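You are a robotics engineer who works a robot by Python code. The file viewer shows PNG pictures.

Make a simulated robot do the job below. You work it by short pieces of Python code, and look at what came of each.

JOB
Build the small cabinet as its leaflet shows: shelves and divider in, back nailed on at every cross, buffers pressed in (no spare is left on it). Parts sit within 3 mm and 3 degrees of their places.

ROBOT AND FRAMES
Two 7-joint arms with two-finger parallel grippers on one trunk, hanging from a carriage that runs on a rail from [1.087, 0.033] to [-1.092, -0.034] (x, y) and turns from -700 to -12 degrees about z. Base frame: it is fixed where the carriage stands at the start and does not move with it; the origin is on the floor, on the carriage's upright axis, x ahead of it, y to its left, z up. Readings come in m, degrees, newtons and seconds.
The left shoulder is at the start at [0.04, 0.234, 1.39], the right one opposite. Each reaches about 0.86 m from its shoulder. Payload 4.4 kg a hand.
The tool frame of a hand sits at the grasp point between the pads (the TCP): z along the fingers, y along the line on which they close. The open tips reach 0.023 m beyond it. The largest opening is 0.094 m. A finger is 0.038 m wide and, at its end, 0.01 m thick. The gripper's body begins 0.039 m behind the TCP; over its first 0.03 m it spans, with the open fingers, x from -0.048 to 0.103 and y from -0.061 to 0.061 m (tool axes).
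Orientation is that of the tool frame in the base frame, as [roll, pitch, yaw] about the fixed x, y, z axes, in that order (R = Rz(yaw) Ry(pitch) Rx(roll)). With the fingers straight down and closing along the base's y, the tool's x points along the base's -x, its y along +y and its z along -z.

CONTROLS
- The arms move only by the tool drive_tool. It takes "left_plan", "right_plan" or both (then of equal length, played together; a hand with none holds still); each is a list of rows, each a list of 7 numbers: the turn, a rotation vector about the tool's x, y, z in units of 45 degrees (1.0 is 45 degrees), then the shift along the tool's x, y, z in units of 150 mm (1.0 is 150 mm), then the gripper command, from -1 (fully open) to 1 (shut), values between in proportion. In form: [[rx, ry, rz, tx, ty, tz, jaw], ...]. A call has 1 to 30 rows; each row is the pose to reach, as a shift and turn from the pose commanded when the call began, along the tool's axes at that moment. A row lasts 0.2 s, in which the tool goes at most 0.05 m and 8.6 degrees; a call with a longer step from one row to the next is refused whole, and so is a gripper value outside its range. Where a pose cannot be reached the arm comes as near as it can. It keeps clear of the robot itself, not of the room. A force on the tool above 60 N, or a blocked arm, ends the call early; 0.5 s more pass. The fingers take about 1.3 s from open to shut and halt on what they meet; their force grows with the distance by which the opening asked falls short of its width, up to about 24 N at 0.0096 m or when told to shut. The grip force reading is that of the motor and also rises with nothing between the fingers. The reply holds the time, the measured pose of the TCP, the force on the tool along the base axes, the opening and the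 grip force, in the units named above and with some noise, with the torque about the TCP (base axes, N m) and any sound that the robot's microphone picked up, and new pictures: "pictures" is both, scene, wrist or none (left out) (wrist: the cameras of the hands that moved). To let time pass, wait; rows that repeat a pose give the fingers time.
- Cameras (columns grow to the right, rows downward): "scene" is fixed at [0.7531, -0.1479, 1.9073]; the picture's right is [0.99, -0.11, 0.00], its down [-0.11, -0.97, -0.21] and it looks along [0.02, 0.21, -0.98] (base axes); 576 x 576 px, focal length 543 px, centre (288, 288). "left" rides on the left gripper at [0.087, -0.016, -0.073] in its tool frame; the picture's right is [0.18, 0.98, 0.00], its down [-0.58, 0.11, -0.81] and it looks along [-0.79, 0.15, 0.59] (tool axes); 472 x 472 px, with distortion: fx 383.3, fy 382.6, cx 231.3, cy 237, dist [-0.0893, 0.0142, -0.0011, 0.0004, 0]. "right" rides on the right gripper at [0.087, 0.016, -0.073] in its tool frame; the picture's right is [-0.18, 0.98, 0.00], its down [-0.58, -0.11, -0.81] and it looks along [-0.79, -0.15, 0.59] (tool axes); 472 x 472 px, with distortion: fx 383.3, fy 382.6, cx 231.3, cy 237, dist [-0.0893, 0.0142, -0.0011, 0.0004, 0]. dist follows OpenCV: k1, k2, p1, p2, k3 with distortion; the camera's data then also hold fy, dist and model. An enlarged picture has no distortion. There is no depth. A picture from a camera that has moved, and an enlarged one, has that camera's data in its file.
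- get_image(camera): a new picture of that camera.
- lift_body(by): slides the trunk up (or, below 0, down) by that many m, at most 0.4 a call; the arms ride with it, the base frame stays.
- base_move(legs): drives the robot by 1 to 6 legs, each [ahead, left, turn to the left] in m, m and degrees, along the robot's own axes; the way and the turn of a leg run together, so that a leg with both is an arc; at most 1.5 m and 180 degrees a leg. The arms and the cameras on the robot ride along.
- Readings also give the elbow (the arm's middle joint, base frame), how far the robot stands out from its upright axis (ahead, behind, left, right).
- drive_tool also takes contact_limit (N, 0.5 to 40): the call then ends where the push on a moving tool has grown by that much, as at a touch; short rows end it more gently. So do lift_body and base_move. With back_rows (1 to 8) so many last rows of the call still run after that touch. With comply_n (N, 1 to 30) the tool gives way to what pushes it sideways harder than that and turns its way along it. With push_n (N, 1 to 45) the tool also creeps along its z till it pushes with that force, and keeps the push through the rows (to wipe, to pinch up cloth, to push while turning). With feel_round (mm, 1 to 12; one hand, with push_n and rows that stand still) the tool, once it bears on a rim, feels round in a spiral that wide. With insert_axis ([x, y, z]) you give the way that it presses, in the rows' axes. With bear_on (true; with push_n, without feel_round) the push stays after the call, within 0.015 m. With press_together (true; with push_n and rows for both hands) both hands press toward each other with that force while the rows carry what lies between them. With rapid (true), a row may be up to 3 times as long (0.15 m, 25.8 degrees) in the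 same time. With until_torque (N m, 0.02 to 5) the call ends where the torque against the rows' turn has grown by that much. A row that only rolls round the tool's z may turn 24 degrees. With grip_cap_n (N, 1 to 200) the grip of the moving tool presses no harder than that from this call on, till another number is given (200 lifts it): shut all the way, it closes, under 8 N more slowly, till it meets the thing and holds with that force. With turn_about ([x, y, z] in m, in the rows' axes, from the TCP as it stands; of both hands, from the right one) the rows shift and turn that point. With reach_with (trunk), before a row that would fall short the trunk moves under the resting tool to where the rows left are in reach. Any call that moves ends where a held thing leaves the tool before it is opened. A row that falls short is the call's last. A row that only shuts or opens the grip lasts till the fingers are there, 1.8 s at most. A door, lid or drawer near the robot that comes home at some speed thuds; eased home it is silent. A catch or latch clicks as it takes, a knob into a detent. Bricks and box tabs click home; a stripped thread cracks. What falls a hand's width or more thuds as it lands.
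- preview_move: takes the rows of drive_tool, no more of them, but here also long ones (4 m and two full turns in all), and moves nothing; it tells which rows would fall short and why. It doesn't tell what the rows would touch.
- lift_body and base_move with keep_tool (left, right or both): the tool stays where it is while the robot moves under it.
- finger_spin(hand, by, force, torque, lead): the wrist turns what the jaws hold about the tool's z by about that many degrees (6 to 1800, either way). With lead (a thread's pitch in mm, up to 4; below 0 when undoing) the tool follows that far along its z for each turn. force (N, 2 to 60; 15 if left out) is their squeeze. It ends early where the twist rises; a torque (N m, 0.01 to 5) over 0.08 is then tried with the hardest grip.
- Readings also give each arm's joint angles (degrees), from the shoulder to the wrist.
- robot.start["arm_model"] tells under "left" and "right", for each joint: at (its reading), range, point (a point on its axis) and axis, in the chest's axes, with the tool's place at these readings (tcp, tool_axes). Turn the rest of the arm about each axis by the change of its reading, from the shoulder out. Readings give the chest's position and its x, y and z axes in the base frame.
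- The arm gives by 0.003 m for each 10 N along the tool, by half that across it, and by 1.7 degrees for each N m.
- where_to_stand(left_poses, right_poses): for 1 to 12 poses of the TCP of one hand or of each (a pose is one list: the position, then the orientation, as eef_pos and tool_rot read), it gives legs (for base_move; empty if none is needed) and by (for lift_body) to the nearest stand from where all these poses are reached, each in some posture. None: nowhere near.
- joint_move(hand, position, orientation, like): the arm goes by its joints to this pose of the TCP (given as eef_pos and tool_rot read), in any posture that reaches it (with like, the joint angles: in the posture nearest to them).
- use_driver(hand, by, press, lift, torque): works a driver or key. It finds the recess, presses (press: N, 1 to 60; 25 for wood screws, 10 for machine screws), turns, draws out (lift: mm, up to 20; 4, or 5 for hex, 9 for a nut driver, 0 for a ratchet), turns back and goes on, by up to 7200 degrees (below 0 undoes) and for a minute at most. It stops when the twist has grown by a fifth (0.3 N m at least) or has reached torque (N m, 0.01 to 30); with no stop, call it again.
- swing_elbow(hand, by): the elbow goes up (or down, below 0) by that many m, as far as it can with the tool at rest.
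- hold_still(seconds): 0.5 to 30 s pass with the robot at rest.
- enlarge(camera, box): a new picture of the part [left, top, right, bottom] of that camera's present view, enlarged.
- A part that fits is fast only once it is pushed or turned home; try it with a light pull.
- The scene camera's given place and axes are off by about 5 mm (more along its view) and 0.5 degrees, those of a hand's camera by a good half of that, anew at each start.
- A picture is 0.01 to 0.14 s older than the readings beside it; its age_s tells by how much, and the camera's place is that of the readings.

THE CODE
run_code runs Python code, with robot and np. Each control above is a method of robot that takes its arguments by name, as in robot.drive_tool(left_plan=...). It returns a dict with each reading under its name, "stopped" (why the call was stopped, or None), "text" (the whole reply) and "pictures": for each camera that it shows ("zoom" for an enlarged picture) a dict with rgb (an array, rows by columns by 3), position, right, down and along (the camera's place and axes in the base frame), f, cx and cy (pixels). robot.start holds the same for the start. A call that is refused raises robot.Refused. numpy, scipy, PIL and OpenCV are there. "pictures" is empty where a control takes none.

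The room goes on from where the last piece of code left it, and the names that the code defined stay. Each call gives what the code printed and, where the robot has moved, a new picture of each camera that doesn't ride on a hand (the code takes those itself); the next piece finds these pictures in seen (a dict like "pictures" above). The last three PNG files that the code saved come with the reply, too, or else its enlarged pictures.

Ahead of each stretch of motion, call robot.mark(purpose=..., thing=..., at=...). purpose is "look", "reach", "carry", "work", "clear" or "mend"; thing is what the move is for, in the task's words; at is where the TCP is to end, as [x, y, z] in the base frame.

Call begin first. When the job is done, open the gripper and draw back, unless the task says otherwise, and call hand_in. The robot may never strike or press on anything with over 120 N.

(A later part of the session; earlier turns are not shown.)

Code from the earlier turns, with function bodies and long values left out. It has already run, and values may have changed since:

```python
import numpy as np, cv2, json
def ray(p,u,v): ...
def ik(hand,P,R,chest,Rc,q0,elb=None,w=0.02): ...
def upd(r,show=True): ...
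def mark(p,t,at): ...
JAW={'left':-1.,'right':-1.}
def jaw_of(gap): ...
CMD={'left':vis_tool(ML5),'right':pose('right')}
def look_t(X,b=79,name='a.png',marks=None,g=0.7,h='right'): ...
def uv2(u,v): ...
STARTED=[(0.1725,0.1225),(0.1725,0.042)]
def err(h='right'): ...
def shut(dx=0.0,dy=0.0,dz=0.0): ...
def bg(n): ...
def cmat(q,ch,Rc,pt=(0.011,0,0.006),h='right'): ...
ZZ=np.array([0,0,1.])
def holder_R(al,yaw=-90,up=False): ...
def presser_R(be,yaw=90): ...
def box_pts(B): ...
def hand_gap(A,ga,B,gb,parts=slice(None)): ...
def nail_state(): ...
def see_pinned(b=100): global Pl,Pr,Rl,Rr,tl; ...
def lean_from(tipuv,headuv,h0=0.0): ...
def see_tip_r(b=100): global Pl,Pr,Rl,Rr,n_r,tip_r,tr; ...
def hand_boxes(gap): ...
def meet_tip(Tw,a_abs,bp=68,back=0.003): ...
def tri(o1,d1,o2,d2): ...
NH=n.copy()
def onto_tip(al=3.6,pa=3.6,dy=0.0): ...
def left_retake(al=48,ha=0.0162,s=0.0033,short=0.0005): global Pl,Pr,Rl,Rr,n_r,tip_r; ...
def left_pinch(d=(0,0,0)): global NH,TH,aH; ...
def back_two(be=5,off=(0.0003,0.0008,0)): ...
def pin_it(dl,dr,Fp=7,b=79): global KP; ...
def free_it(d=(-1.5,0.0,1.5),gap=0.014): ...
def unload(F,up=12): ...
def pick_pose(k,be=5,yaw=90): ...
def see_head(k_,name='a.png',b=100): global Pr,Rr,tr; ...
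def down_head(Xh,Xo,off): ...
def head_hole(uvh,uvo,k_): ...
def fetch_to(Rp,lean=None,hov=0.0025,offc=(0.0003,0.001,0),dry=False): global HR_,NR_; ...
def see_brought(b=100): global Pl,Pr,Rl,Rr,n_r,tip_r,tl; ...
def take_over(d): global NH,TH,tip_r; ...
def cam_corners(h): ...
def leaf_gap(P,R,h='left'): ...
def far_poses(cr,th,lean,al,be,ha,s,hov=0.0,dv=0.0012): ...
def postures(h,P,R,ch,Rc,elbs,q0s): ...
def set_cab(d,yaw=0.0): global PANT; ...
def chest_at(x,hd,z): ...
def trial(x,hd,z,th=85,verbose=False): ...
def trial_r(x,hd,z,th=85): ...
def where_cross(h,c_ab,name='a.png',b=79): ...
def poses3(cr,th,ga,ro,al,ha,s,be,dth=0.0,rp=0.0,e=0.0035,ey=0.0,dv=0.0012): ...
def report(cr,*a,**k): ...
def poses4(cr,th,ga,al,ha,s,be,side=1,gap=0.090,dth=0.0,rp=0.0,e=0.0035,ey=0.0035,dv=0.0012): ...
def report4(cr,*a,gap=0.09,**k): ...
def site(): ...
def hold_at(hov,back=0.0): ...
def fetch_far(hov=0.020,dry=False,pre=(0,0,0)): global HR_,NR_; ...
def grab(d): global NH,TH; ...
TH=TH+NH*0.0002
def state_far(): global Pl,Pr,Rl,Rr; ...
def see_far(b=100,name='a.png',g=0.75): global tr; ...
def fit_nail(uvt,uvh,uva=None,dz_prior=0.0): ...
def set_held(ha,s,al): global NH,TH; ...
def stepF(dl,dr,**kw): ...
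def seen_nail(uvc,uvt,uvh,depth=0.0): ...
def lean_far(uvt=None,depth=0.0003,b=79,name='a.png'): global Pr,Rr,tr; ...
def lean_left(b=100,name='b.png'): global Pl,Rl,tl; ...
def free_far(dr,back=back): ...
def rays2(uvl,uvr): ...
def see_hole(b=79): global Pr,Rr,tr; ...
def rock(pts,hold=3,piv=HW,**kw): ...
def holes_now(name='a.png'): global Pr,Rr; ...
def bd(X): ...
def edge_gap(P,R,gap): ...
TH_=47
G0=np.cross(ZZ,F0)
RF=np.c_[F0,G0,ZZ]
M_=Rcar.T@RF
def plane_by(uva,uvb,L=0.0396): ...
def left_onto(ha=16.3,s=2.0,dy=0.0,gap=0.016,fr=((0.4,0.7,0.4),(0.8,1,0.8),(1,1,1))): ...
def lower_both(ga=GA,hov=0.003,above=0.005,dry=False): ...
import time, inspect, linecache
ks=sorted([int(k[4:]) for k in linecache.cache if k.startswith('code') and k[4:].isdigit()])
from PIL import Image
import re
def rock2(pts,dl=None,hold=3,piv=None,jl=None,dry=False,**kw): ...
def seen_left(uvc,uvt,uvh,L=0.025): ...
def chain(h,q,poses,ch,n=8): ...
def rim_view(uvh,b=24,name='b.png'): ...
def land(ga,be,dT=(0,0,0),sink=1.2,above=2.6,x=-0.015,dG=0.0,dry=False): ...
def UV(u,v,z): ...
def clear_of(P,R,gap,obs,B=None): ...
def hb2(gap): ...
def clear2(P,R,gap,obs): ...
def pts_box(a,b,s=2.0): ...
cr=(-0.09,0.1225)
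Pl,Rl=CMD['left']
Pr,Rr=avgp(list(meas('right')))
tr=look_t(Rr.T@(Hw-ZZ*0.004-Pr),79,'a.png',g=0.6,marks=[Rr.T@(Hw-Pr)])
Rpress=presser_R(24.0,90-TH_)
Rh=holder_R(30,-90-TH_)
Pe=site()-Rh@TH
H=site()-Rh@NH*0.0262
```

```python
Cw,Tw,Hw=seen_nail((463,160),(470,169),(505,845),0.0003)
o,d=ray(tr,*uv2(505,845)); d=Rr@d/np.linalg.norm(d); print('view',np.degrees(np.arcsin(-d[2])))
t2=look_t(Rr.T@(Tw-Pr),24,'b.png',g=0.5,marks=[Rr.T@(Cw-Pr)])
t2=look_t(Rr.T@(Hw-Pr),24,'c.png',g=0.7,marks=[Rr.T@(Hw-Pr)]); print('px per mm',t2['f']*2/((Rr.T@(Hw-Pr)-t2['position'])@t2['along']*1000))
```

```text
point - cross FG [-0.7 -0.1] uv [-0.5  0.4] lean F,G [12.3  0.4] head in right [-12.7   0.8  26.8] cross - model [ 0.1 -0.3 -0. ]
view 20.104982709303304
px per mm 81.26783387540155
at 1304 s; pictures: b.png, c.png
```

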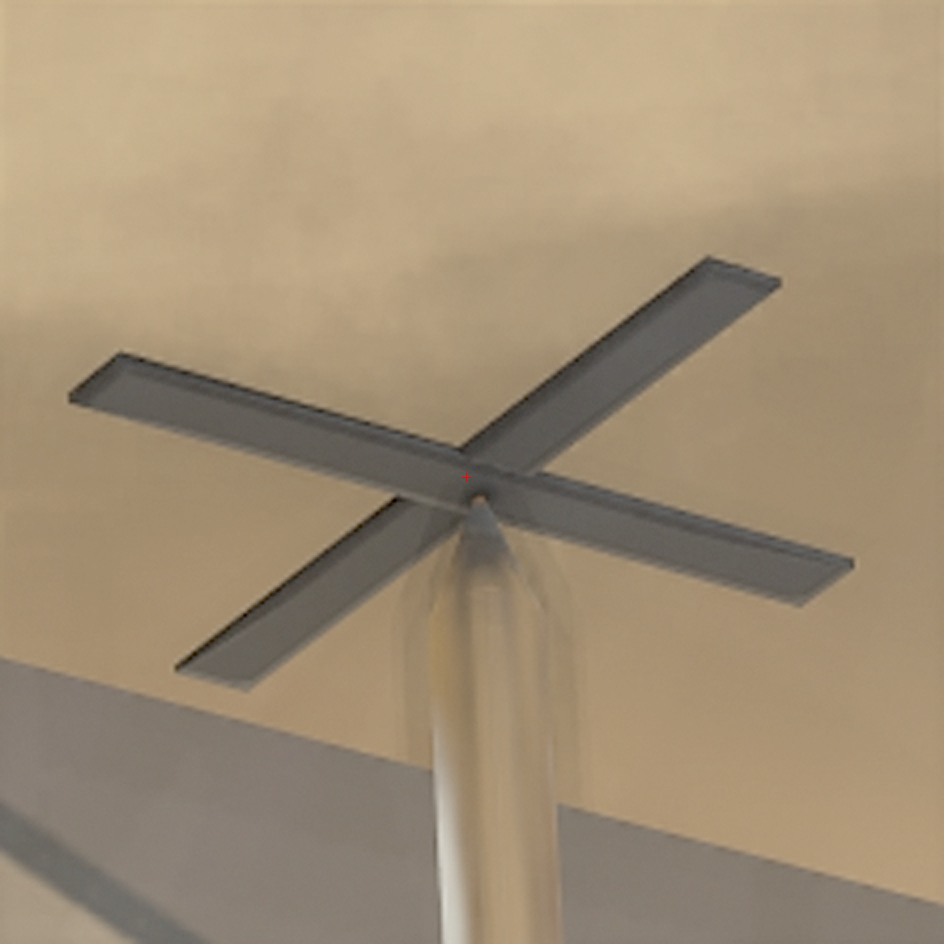

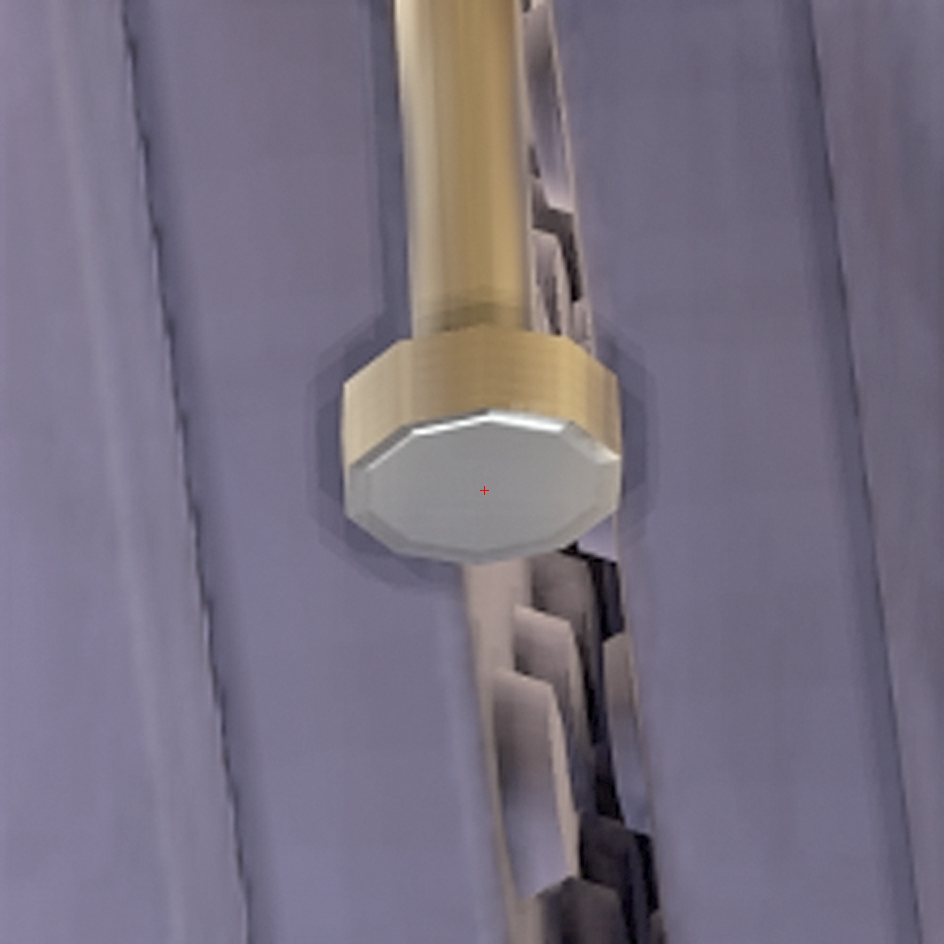

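```python
mark('work','nail',CMD['right'][0]+RF@np.array([-0.002,0,-0.007]))
shut(0,0,0)
F=stepF(None,[(-0.9,-0.4,-2.2),(-1.7,-0.7,-4.7),(-2.1,-0.8,-7.0)],hold=3)
c,T,Hd=state_far(); print((Rr.T@(Hw-Pr)*1000).round(1))
```

```text
shut 0.0 17.6 [0.4, 0.3, -0.2]
FL [-1.2  1.   5.2] FR [ 4.1 -0.7  8.7] gaps 0.0007 0.0 grip 23.9  []
FGZ: tip [ 1.1 -0.2 -0.4] head [ 6.  -0.1 25.4] finger [ 7.4  1.  24.7] head in right [-13.    1.1  23. ]
[-13.4   1.7  23.2]
at 1307 s; pictures: scene
```

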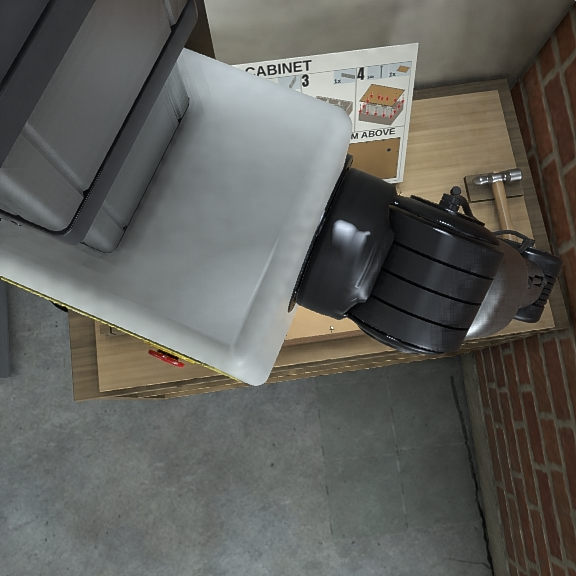

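```python
j=jaw_of(0.016); mark('clear','nail',CMD['left'][0]+RF@np.array([-0.028,-0.006,0.032]))
r=robot.drive_tool(left_plan=[[0,0,0,0,0,0,j]]*2,pictures='none'); upd(r,False); JAW['left']=j; f=RF.T@np.array(r['right_contact_force']); print(r['left_finger_gap'],f.round(1))
c,T,Hd=state_far(); lean_left(100); t2=look_t(Rl.T@(Pr+Rr@[-0.014,0,0.023]-Pl),30,'a.png',g=0.5,marks=[Rl.T@(Pr+Rr@[-0.019,0,0.023]-Pl)],h='left')
```

```text
0.0147 [1.8 0.9 8.2]
FGZ: tip [-0.5  2.8  0.8] head [ 4.4  2.7 26.5] finger [ 5.2  3.7 25.3] head in right [-12.7   1.   22.2]
left marks [[504.0, 163.0], [441.0, 799.0], [458.0, 622.0]]
at 1308 s; pictures: scene, b.png, a.png
```

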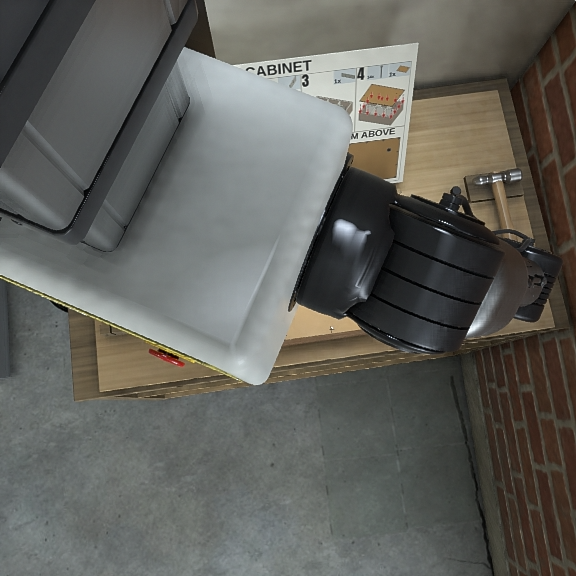

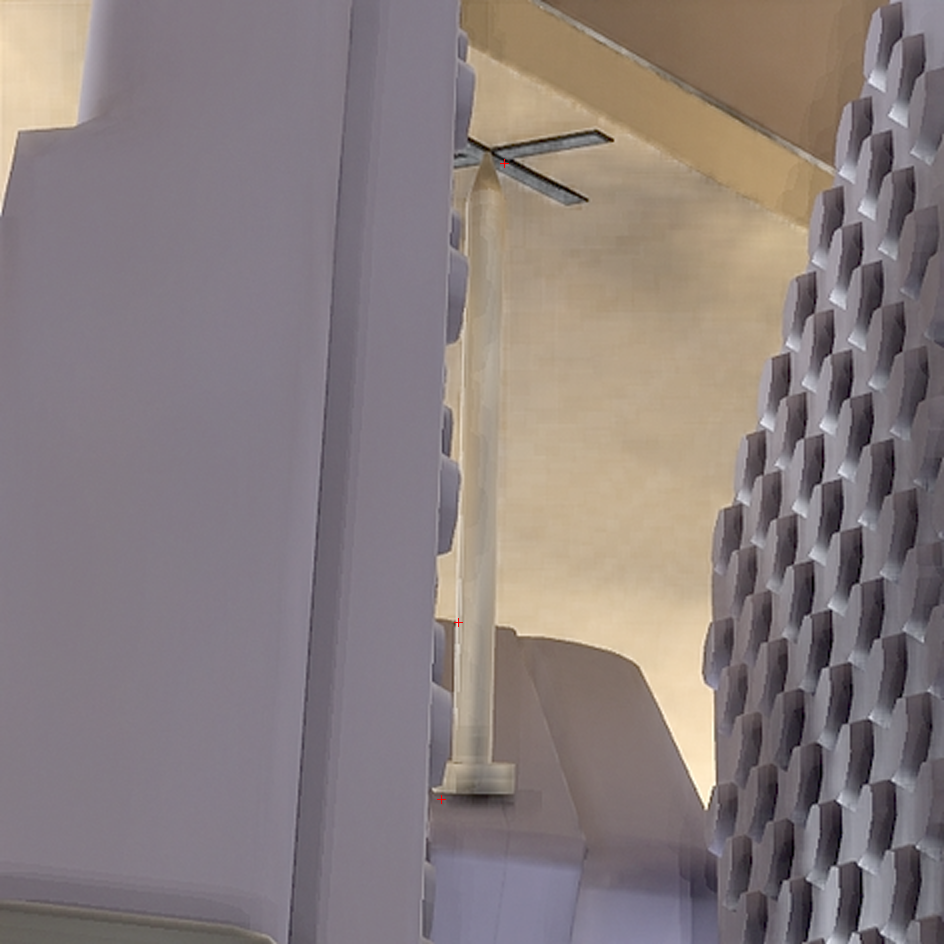

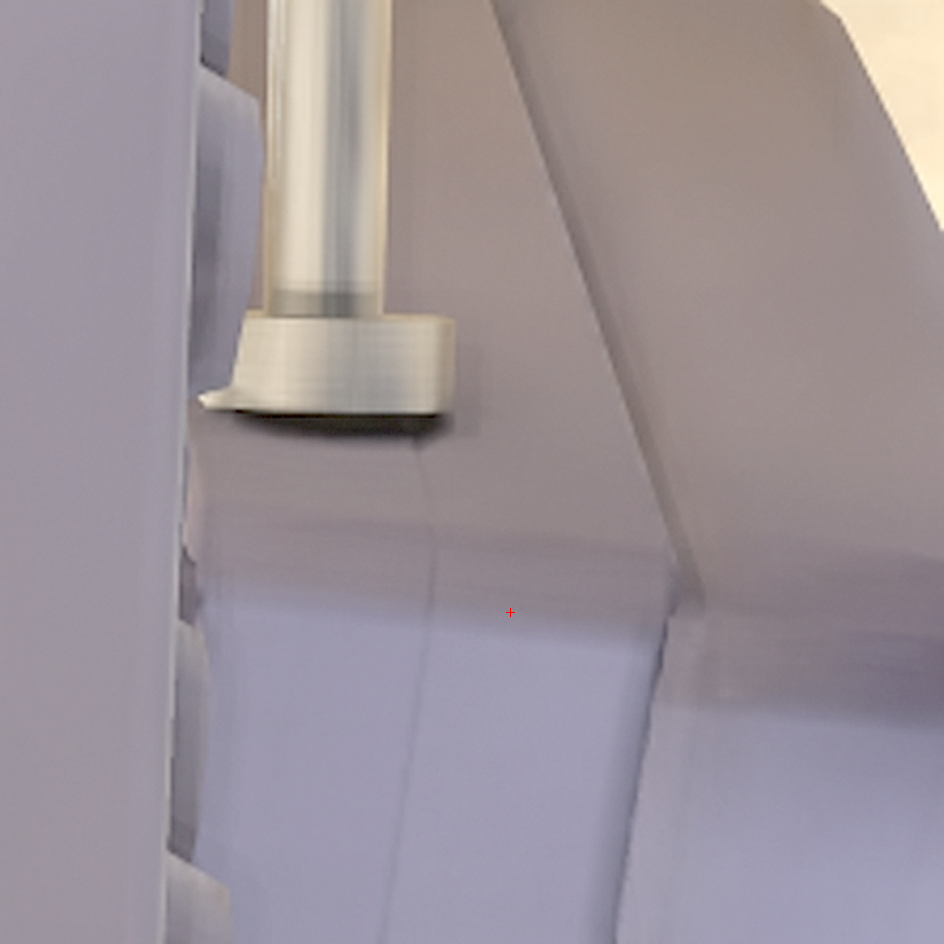

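```python
dl=[(-3.5,-1,4.5),(-9,-3,10),(-16,-5,18),(-23,-7,26),(-30,-8,33)]
pts=[(-0.1,-0.3,-0.3,0),(-0.3,-0.7,-0.6,-0.5),(-0.5,-1.0,-0.8,-3),(-0.7,-1.2,-1.0,-7),(-0.9,-1.4,-1.1,-11.5),(-1.1,-1.6,-1.2,-15.5),(-1.2,-1.7,-1.2,-18.5)]
rock2(pts,dl,piv=np.array([-0.0117,0,0.023]),dry=True)
F=rock2(pts,dl,jl=jaw_of(0.020),piv=np.array([-0.0117,0,0.023]))
lean_left(100); t2=look_t(Rl.T@(site()+ZZ*0.025-Pl),24,'a.png',g=0.5,marks=[Rl.T@(site()+ZZ*0.0262-Pl)],h='left')
```

```text
[1.0, 2.6, 9.0, 13.3, 15.5, 9.4, 4.7, 4.7, 4.7, 4.7]
FR [ 1.5 -1.1 12.1] FL [-0.2 -0.1  0.6] M [-0.01  0.16  0.06] finger [ 3.1 -2.5 24.7] pitch 5.9  []
left marks [[503.0, 235.0], [454.0, 735.0], [468.0, 596.0]]
at 1310 s; pictures: scene, b.png, a.png
```

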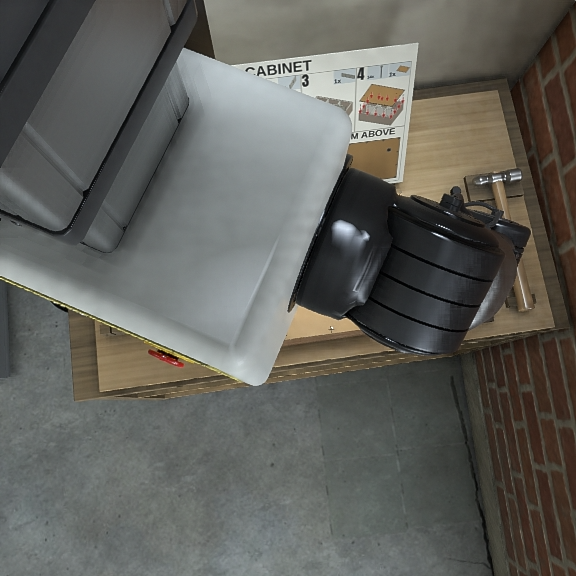

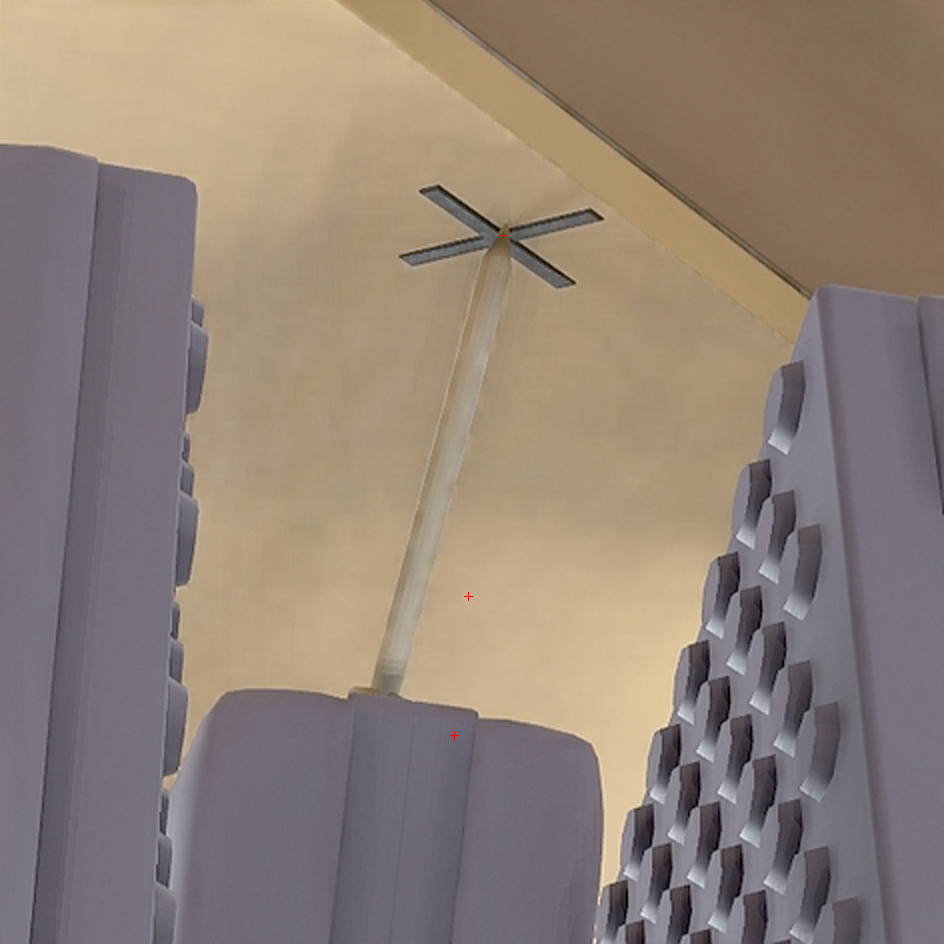

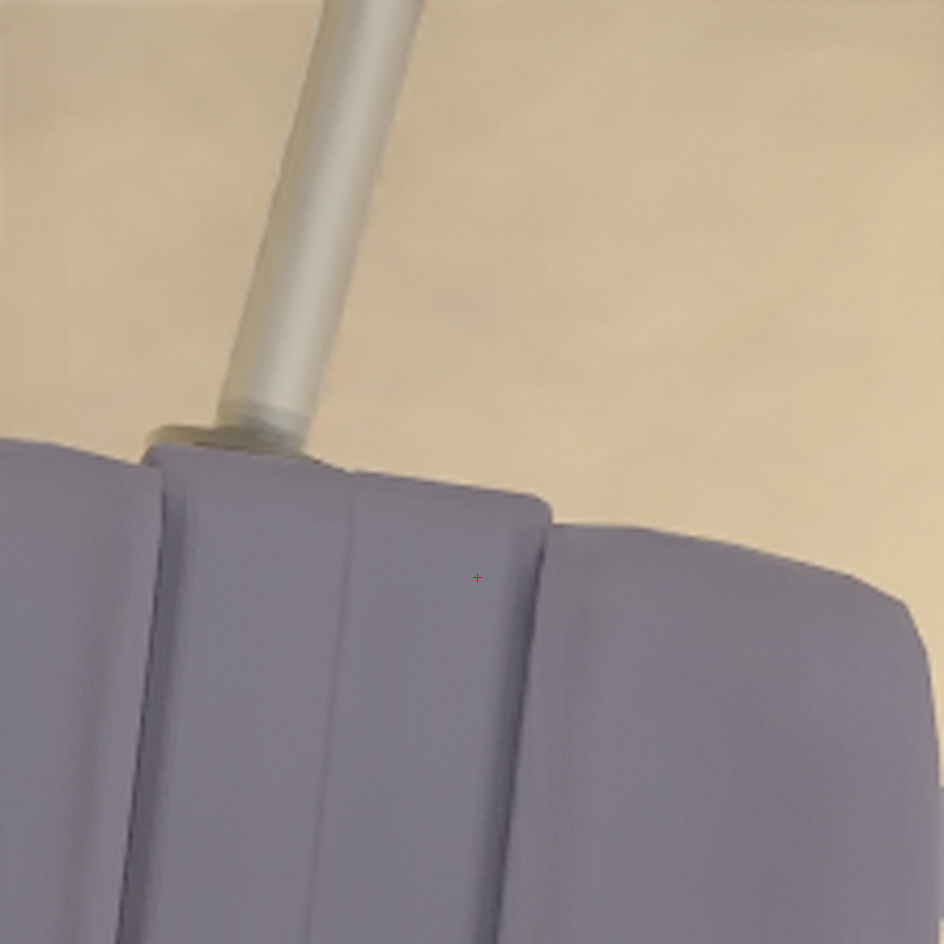

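```python
mark('work','nail',CMD['right'][0]+G0*0.003)
F=rock2([(-0.3,1.2,0,0),(-0.6,2.3,0,0),(-0.7,2.7,0,0)]); lean_left(100); t2=look_t(Rl.T@(site()+ZZ*0.025-Pl),24,'a.png',g=0.5,marks=[Rl.T@(site()+ZZ*0.0262-Pl)],h='left')
```

```text
FR [ 1.5  0.5 13.1] FL [ 0.1 -0.6  0.7] M [-0.02  0.16  0.  ] finger [ 2.2  1.5 25.2] pitch 6.1  []
left marks [[498.0, 243.0], [449.0, 742.0], [462.0, 603.0]]
at 1311 s; pictures: scene, b.png, a.png
```

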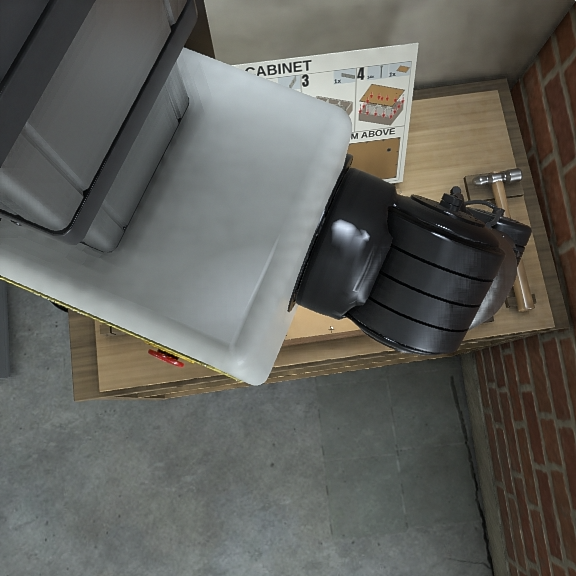

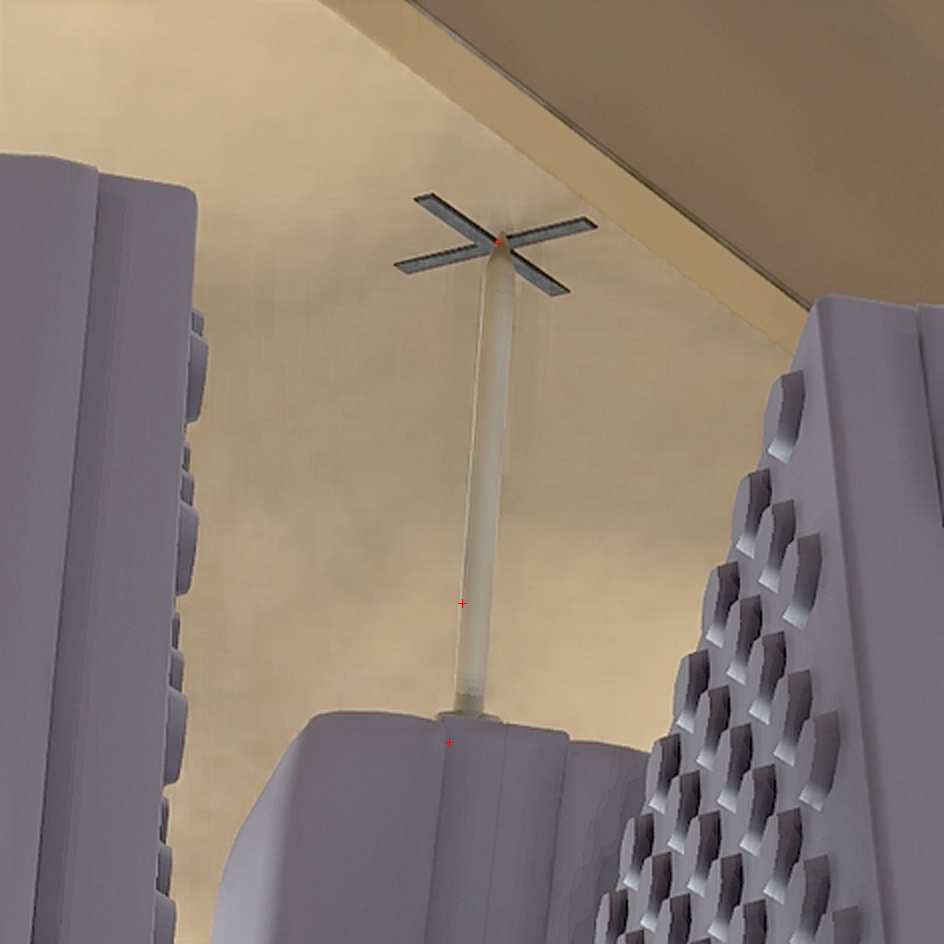

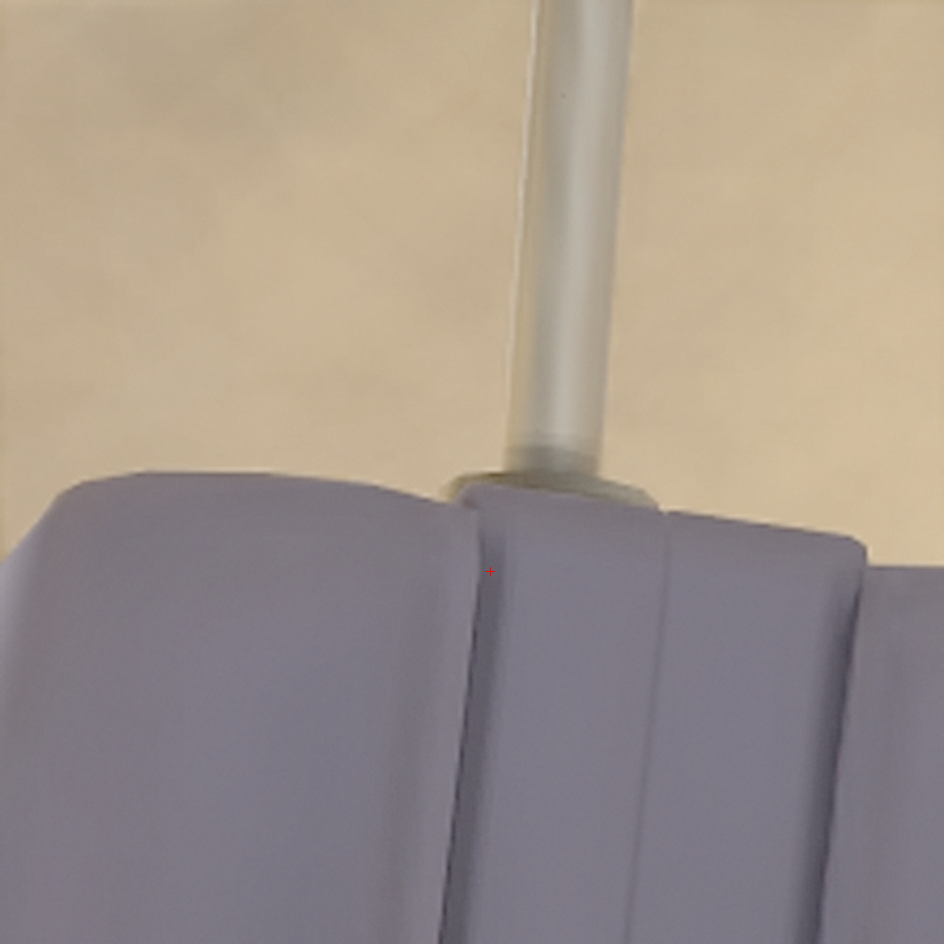

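```python
mark('work','nail',CMD['right'][0]+[0,0,-0.008])
F=stepF(None,(0.4,-0.8,-7.0),fr=(0.3,0.65,0.9,1),hold=3); state_far(); lean_left(100); t2=look_t(Rl.T@(site()+ZZ*0.0235-Pl),24,'a.png',g=0.5,marks=[Rl.T@(site()+ZZ*0.0262-Pl)],h='left')
```

```text
FL [ 0.3  0.1 -0.1] FR [ 2.   0.5 25.1] gaps 0.0196 0.0 grip 0.0  []
FGZ: tip [-29.9  -7.3  32.2] head [-24.9  -7.3  57.9] finger [ 1.7  1.1 23.4] head in right [-41.9   8.3  -8.3]
left marks [[500.0, 238.0], [451.0, 736.0], [465.0, 598.0]]
at 1313 s; pictures: scene, b.png, a.png
```

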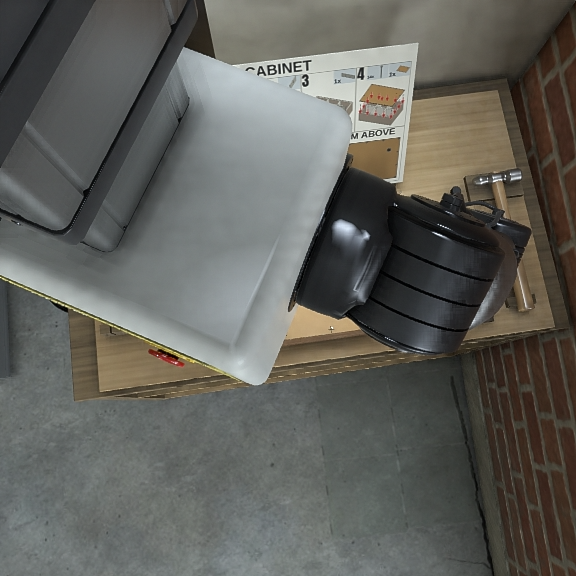

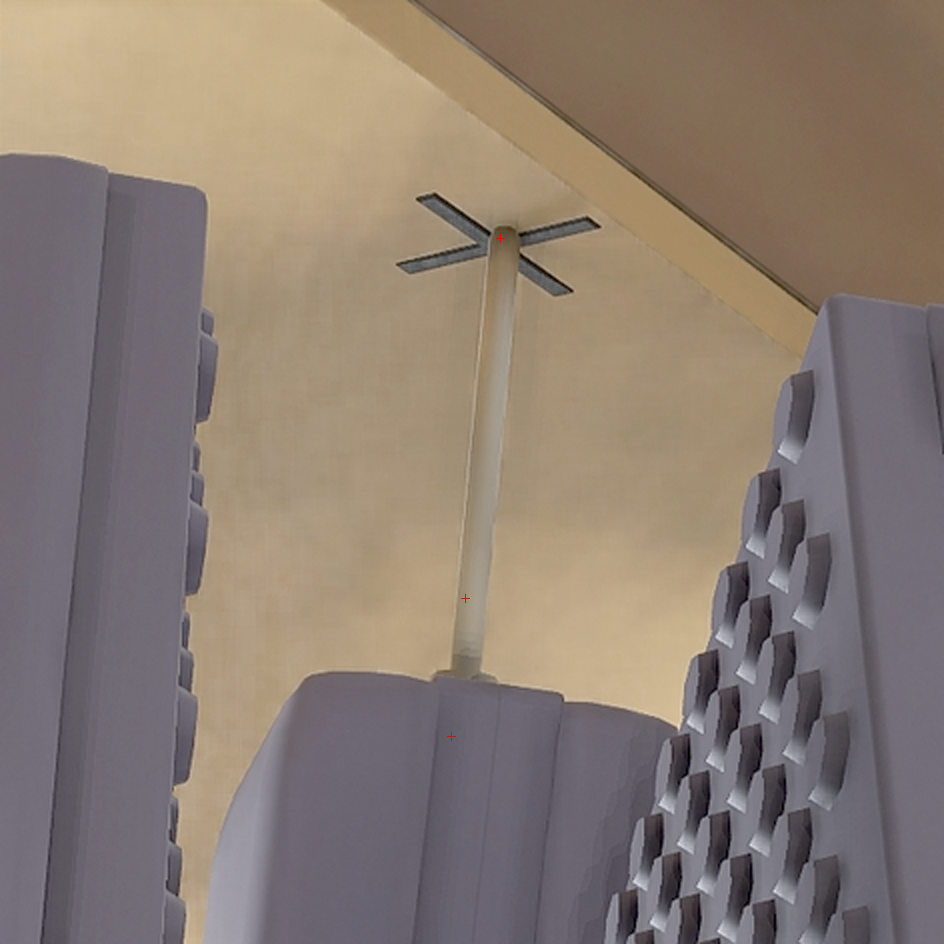

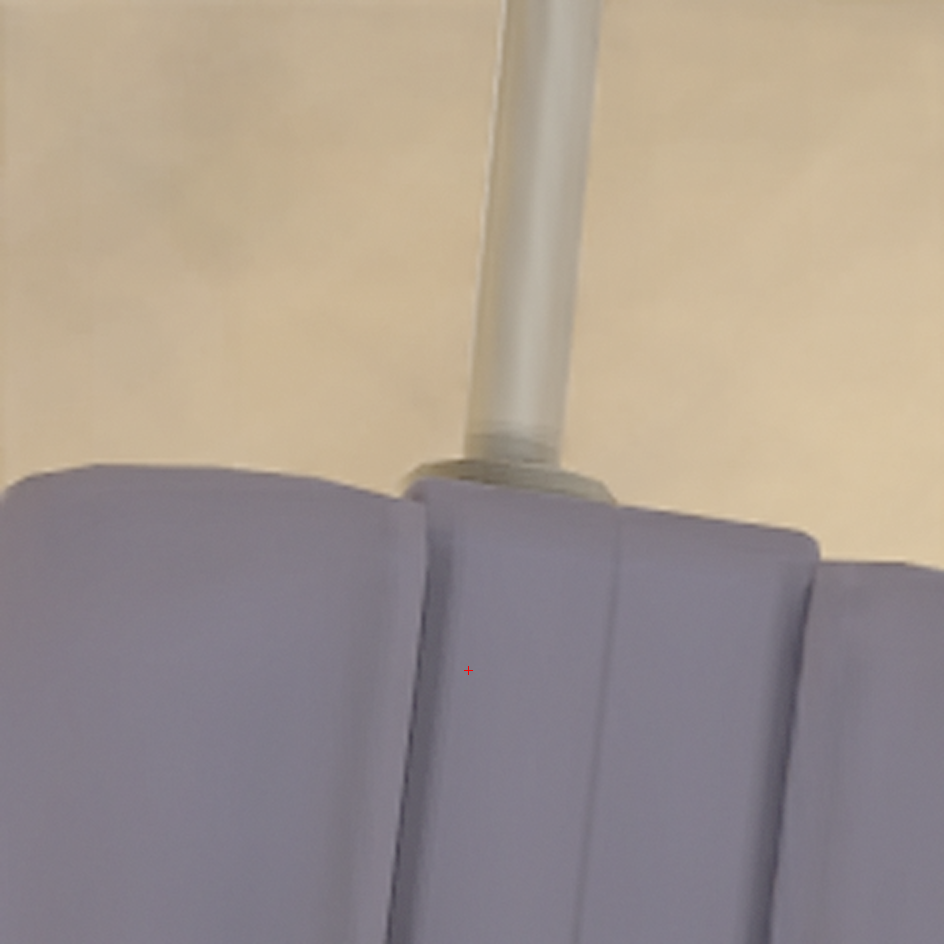

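```python
F=stepF(None,[(0.1,-0.2,-1.8),(0.3,-0.4,-4.0),(0.5,-0.6,-6.3),(0.6,-0.8,-8.2),(0.6,-0.8,-9.2)],hold=3); state_far(); lean_left(100)
```

```text
FL [ 0.1  0.1 -0.1] FR [ 3.9  0.4 42.8] gaps 0.0196 0.0 grip 0.1  []
FGZ: tip [-29.8  -6.8  31.9] head [-24.7  -6.8  57.7] finger [ 0.9  1.3 21.8] head in right [-41.4   8.   -9.3]
left marks [[498.0, 240.0], [449.0, 739.0], [463.0, 600.0]]
at 1315 s; pictures: scene, b.png
```

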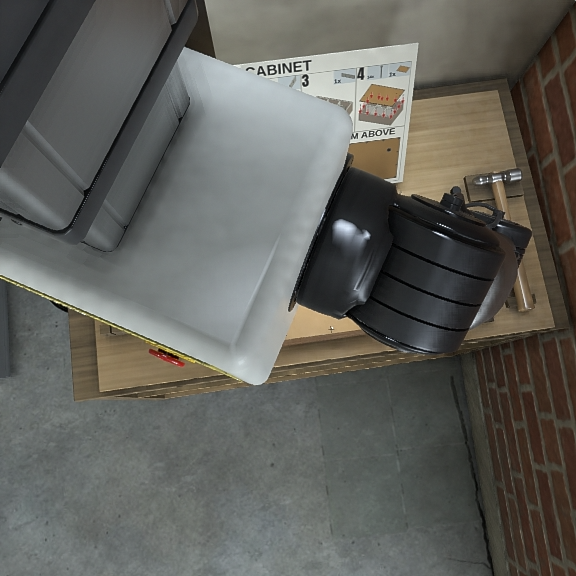

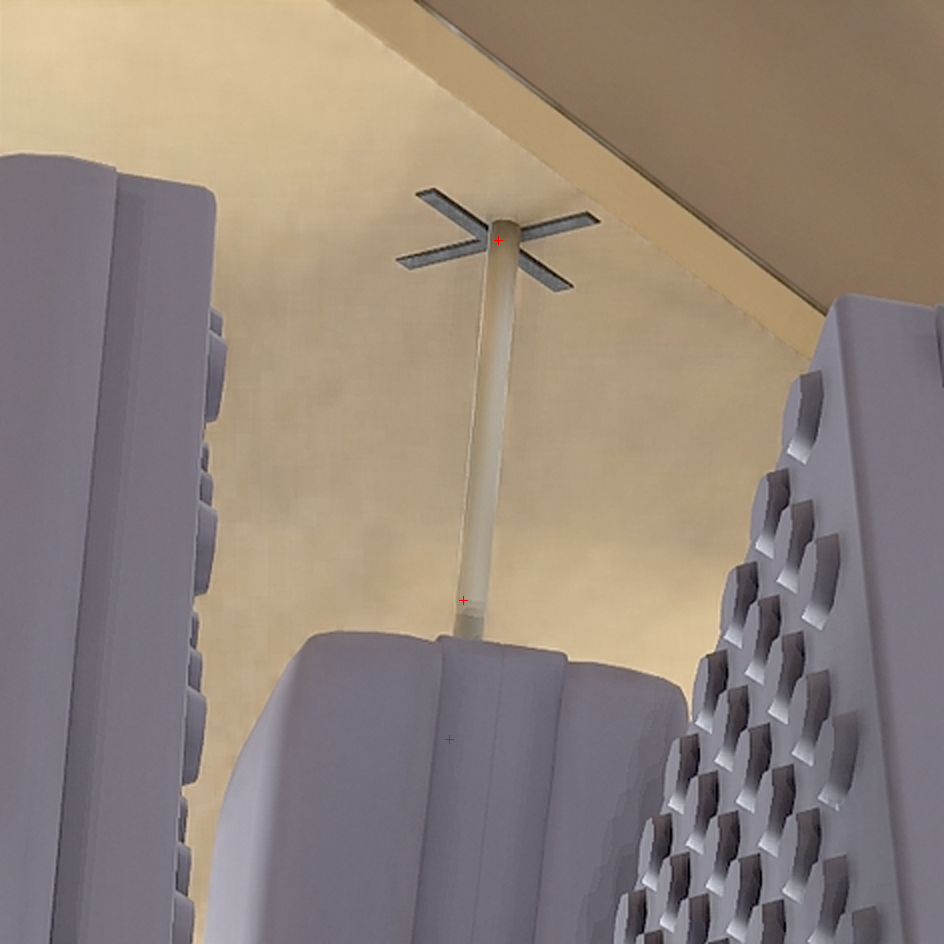

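```python
F=stepF(None,[(0.1,-0.1,-1.2),(0.2,-0.2,-2.6),(0.3,-0.3,-3.8)],hold=3); state_far(); lean_left(100)
```

```text
FL [-0.1 -0.2 -0.1] FR [ 3.7  1.4 40.7] gaps 0.0196 0.0 grip 0.2  []
FGZ: tip [-29.3  -6.4  31.8] head [-24.3  -6.5  57.6] finger [ 1.4  1.  16.7] head in right [-42.    7.4 -14.4]
left marks [[503.0, 237.0], [454.0, 737.0], [467.0, 598.0]]
at 1316 s; pictures: scene, b.png
```

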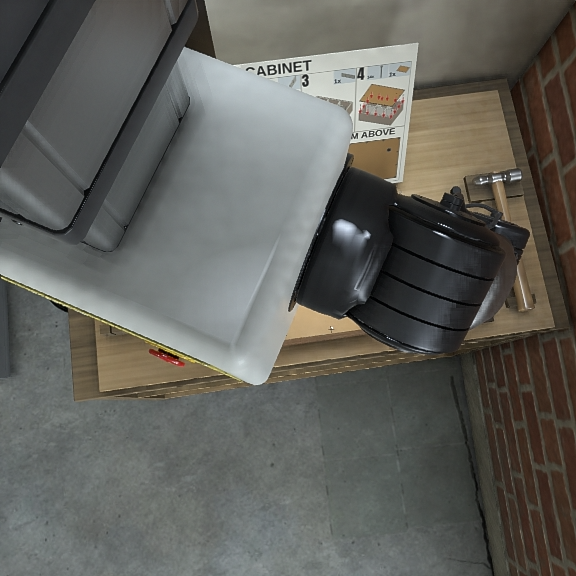

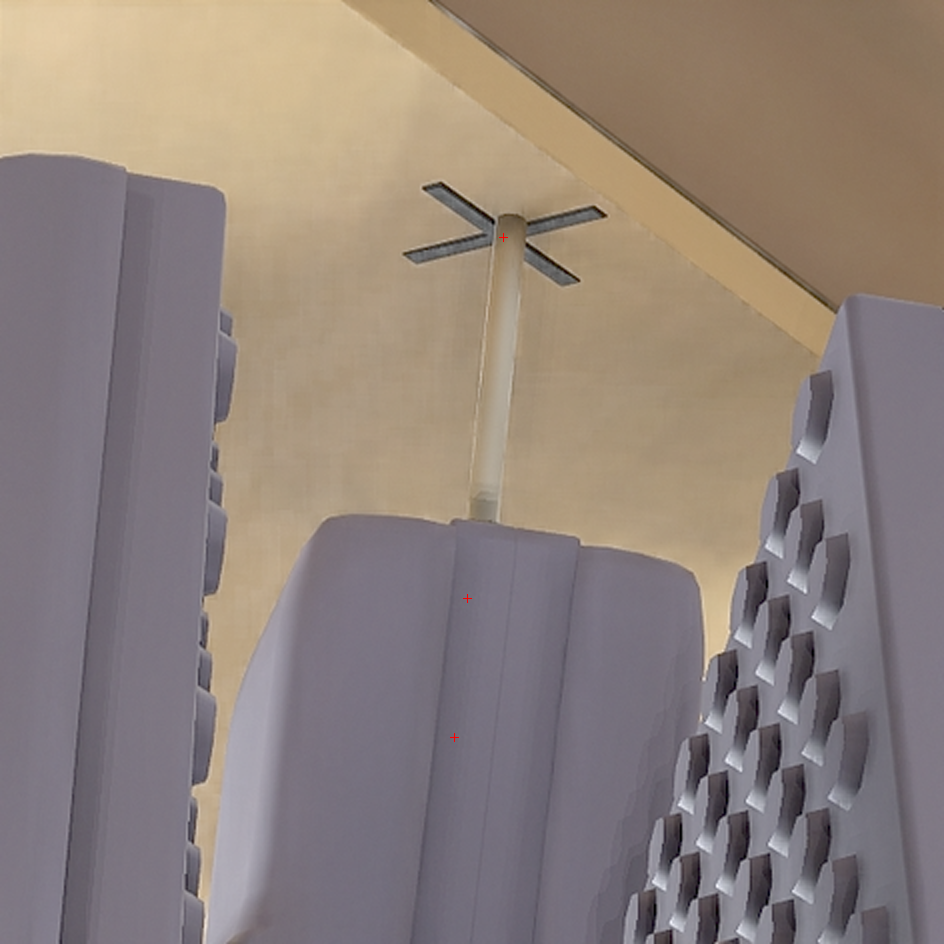

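```python
F=unload({h:M_@F[h] for h in F},14); STARTED.append(cr); lean_left(100)
idx=[k_ for k_ in ks if re.search(r'Ruse|Rpk|EYE',''.join(linecache.cache['code%d'%k_][2]))]; print(idx)
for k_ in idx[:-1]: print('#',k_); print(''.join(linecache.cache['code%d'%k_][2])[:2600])
```

```text
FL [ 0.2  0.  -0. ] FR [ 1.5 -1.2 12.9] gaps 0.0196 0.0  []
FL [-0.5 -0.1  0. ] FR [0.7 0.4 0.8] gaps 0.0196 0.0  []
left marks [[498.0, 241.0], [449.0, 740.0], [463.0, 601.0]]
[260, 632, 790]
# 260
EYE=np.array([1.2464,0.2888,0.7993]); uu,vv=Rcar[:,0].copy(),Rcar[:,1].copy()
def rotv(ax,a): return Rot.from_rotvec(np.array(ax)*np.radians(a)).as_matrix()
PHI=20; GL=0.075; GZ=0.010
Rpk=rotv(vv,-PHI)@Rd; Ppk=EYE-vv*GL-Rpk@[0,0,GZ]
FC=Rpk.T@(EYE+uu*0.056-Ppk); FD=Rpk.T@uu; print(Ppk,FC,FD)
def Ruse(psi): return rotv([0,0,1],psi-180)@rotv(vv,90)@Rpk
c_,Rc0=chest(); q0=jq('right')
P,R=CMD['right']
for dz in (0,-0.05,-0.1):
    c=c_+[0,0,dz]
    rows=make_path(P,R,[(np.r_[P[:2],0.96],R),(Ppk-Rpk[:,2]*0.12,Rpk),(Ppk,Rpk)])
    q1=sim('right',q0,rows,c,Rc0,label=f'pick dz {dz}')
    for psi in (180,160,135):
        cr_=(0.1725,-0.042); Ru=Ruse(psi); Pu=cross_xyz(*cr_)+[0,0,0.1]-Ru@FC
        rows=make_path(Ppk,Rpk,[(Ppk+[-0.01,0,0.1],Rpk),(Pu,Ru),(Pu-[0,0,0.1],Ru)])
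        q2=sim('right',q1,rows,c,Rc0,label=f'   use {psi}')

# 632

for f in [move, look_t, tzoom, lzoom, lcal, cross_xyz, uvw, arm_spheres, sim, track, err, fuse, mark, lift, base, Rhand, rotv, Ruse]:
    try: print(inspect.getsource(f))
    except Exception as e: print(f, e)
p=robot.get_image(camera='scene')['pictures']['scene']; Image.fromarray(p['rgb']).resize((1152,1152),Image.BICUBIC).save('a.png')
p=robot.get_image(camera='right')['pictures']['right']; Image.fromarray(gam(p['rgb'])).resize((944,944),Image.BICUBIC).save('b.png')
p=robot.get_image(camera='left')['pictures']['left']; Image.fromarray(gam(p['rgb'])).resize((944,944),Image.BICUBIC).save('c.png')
at 1319 s; pictures: scene, b.png
```

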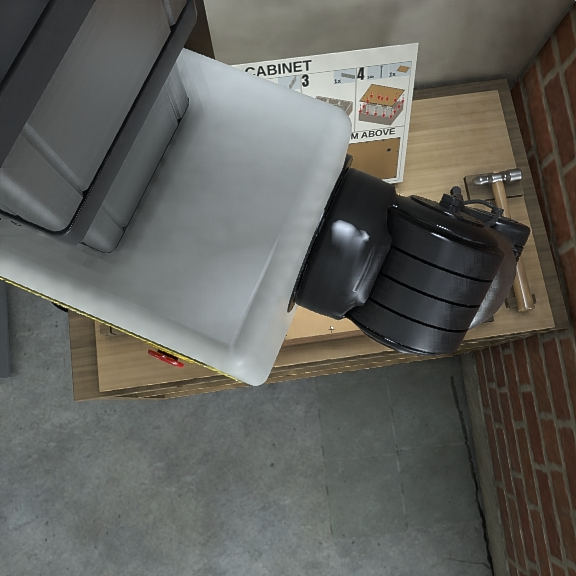

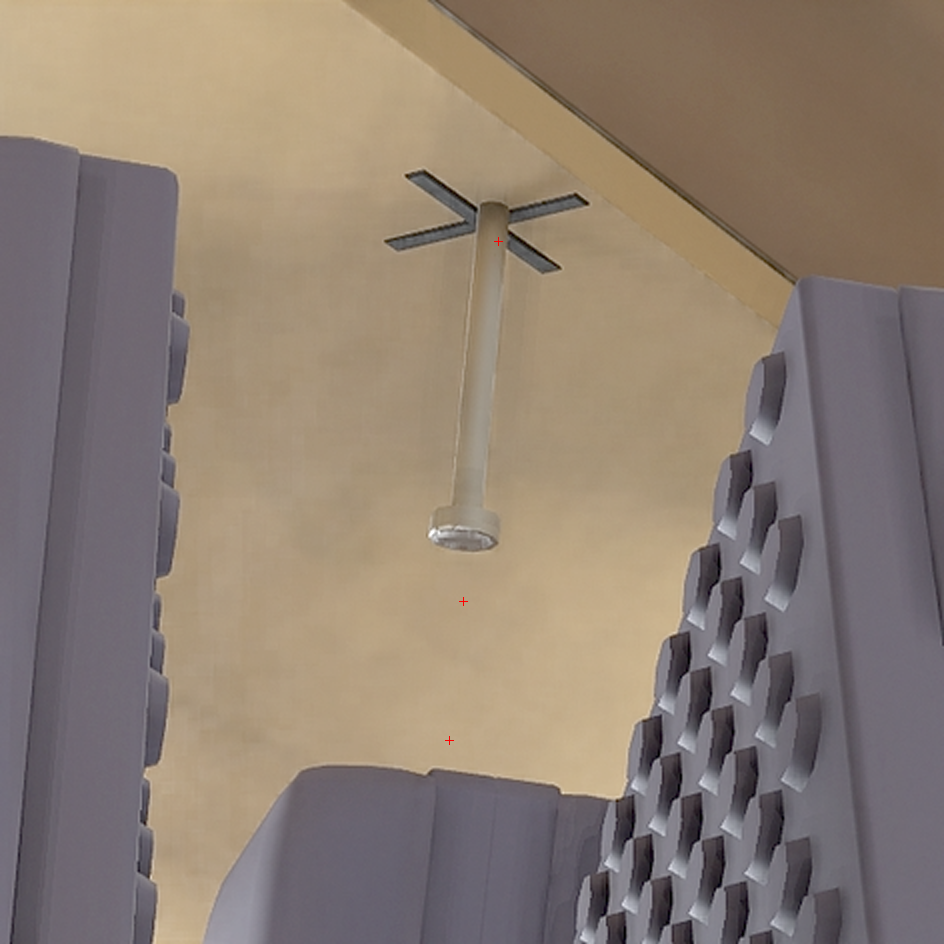

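```python
print(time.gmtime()[3:6])
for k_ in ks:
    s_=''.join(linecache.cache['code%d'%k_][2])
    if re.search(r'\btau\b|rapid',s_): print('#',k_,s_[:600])
print(robot.start['arm_model']['right']['range'])
z=robot.enlarge(camera='scene',box=[455,160,545,250])['pictures']['zoom']; Image.fromarray(z['rgb']).resize((944,944),Image.BICUBIC).save('a.png')
s0=robot.start['pictures']['scene']; Image.fromarray(s0['rgb']).resize((1152,1152),Image.LANCZOS).save('b.png')
z2=robot.enlarge(camera='scene',box=[470,235,560,325])['pictures']['zoom']; Image.fromarray(z2['rgb']).resize((944,944),Image.BICUBIC).save('c.png')
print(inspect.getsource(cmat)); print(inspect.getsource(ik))
```

```text
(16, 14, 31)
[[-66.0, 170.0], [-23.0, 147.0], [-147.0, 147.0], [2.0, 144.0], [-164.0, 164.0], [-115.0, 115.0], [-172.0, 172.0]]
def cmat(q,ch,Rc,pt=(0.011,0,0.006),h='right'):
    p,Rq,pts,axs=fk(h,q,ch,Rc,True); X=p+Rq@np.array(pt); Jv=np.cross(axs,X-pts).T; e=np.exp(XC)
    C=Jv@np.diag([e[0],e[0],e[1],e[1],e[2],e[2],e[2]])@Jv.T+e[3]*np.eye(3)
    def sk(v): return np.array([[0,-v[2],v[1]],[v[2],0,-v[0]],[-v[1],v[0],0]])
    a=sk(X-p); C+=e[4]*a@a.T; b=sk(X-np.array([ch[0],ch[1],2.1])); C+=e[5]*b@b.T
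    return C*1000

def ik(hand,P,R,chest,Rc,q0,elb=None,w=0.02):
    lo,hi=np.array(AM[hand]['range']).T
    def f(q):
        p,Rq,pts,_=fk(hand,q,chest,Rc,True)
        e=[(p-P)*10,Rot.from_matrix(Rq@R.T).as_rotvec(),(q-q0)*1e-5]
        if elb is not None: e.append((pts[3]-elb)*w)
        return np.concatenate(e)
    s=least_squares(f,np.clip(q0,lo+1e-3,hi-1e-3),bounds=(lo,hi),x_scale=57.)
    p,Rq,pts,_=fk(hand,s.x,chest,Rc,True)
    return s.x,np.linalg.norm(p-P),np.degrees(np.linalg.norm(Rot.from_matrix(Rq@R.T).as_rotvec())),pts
at 1319 s; pictures: a.png, b.png, c.png
```

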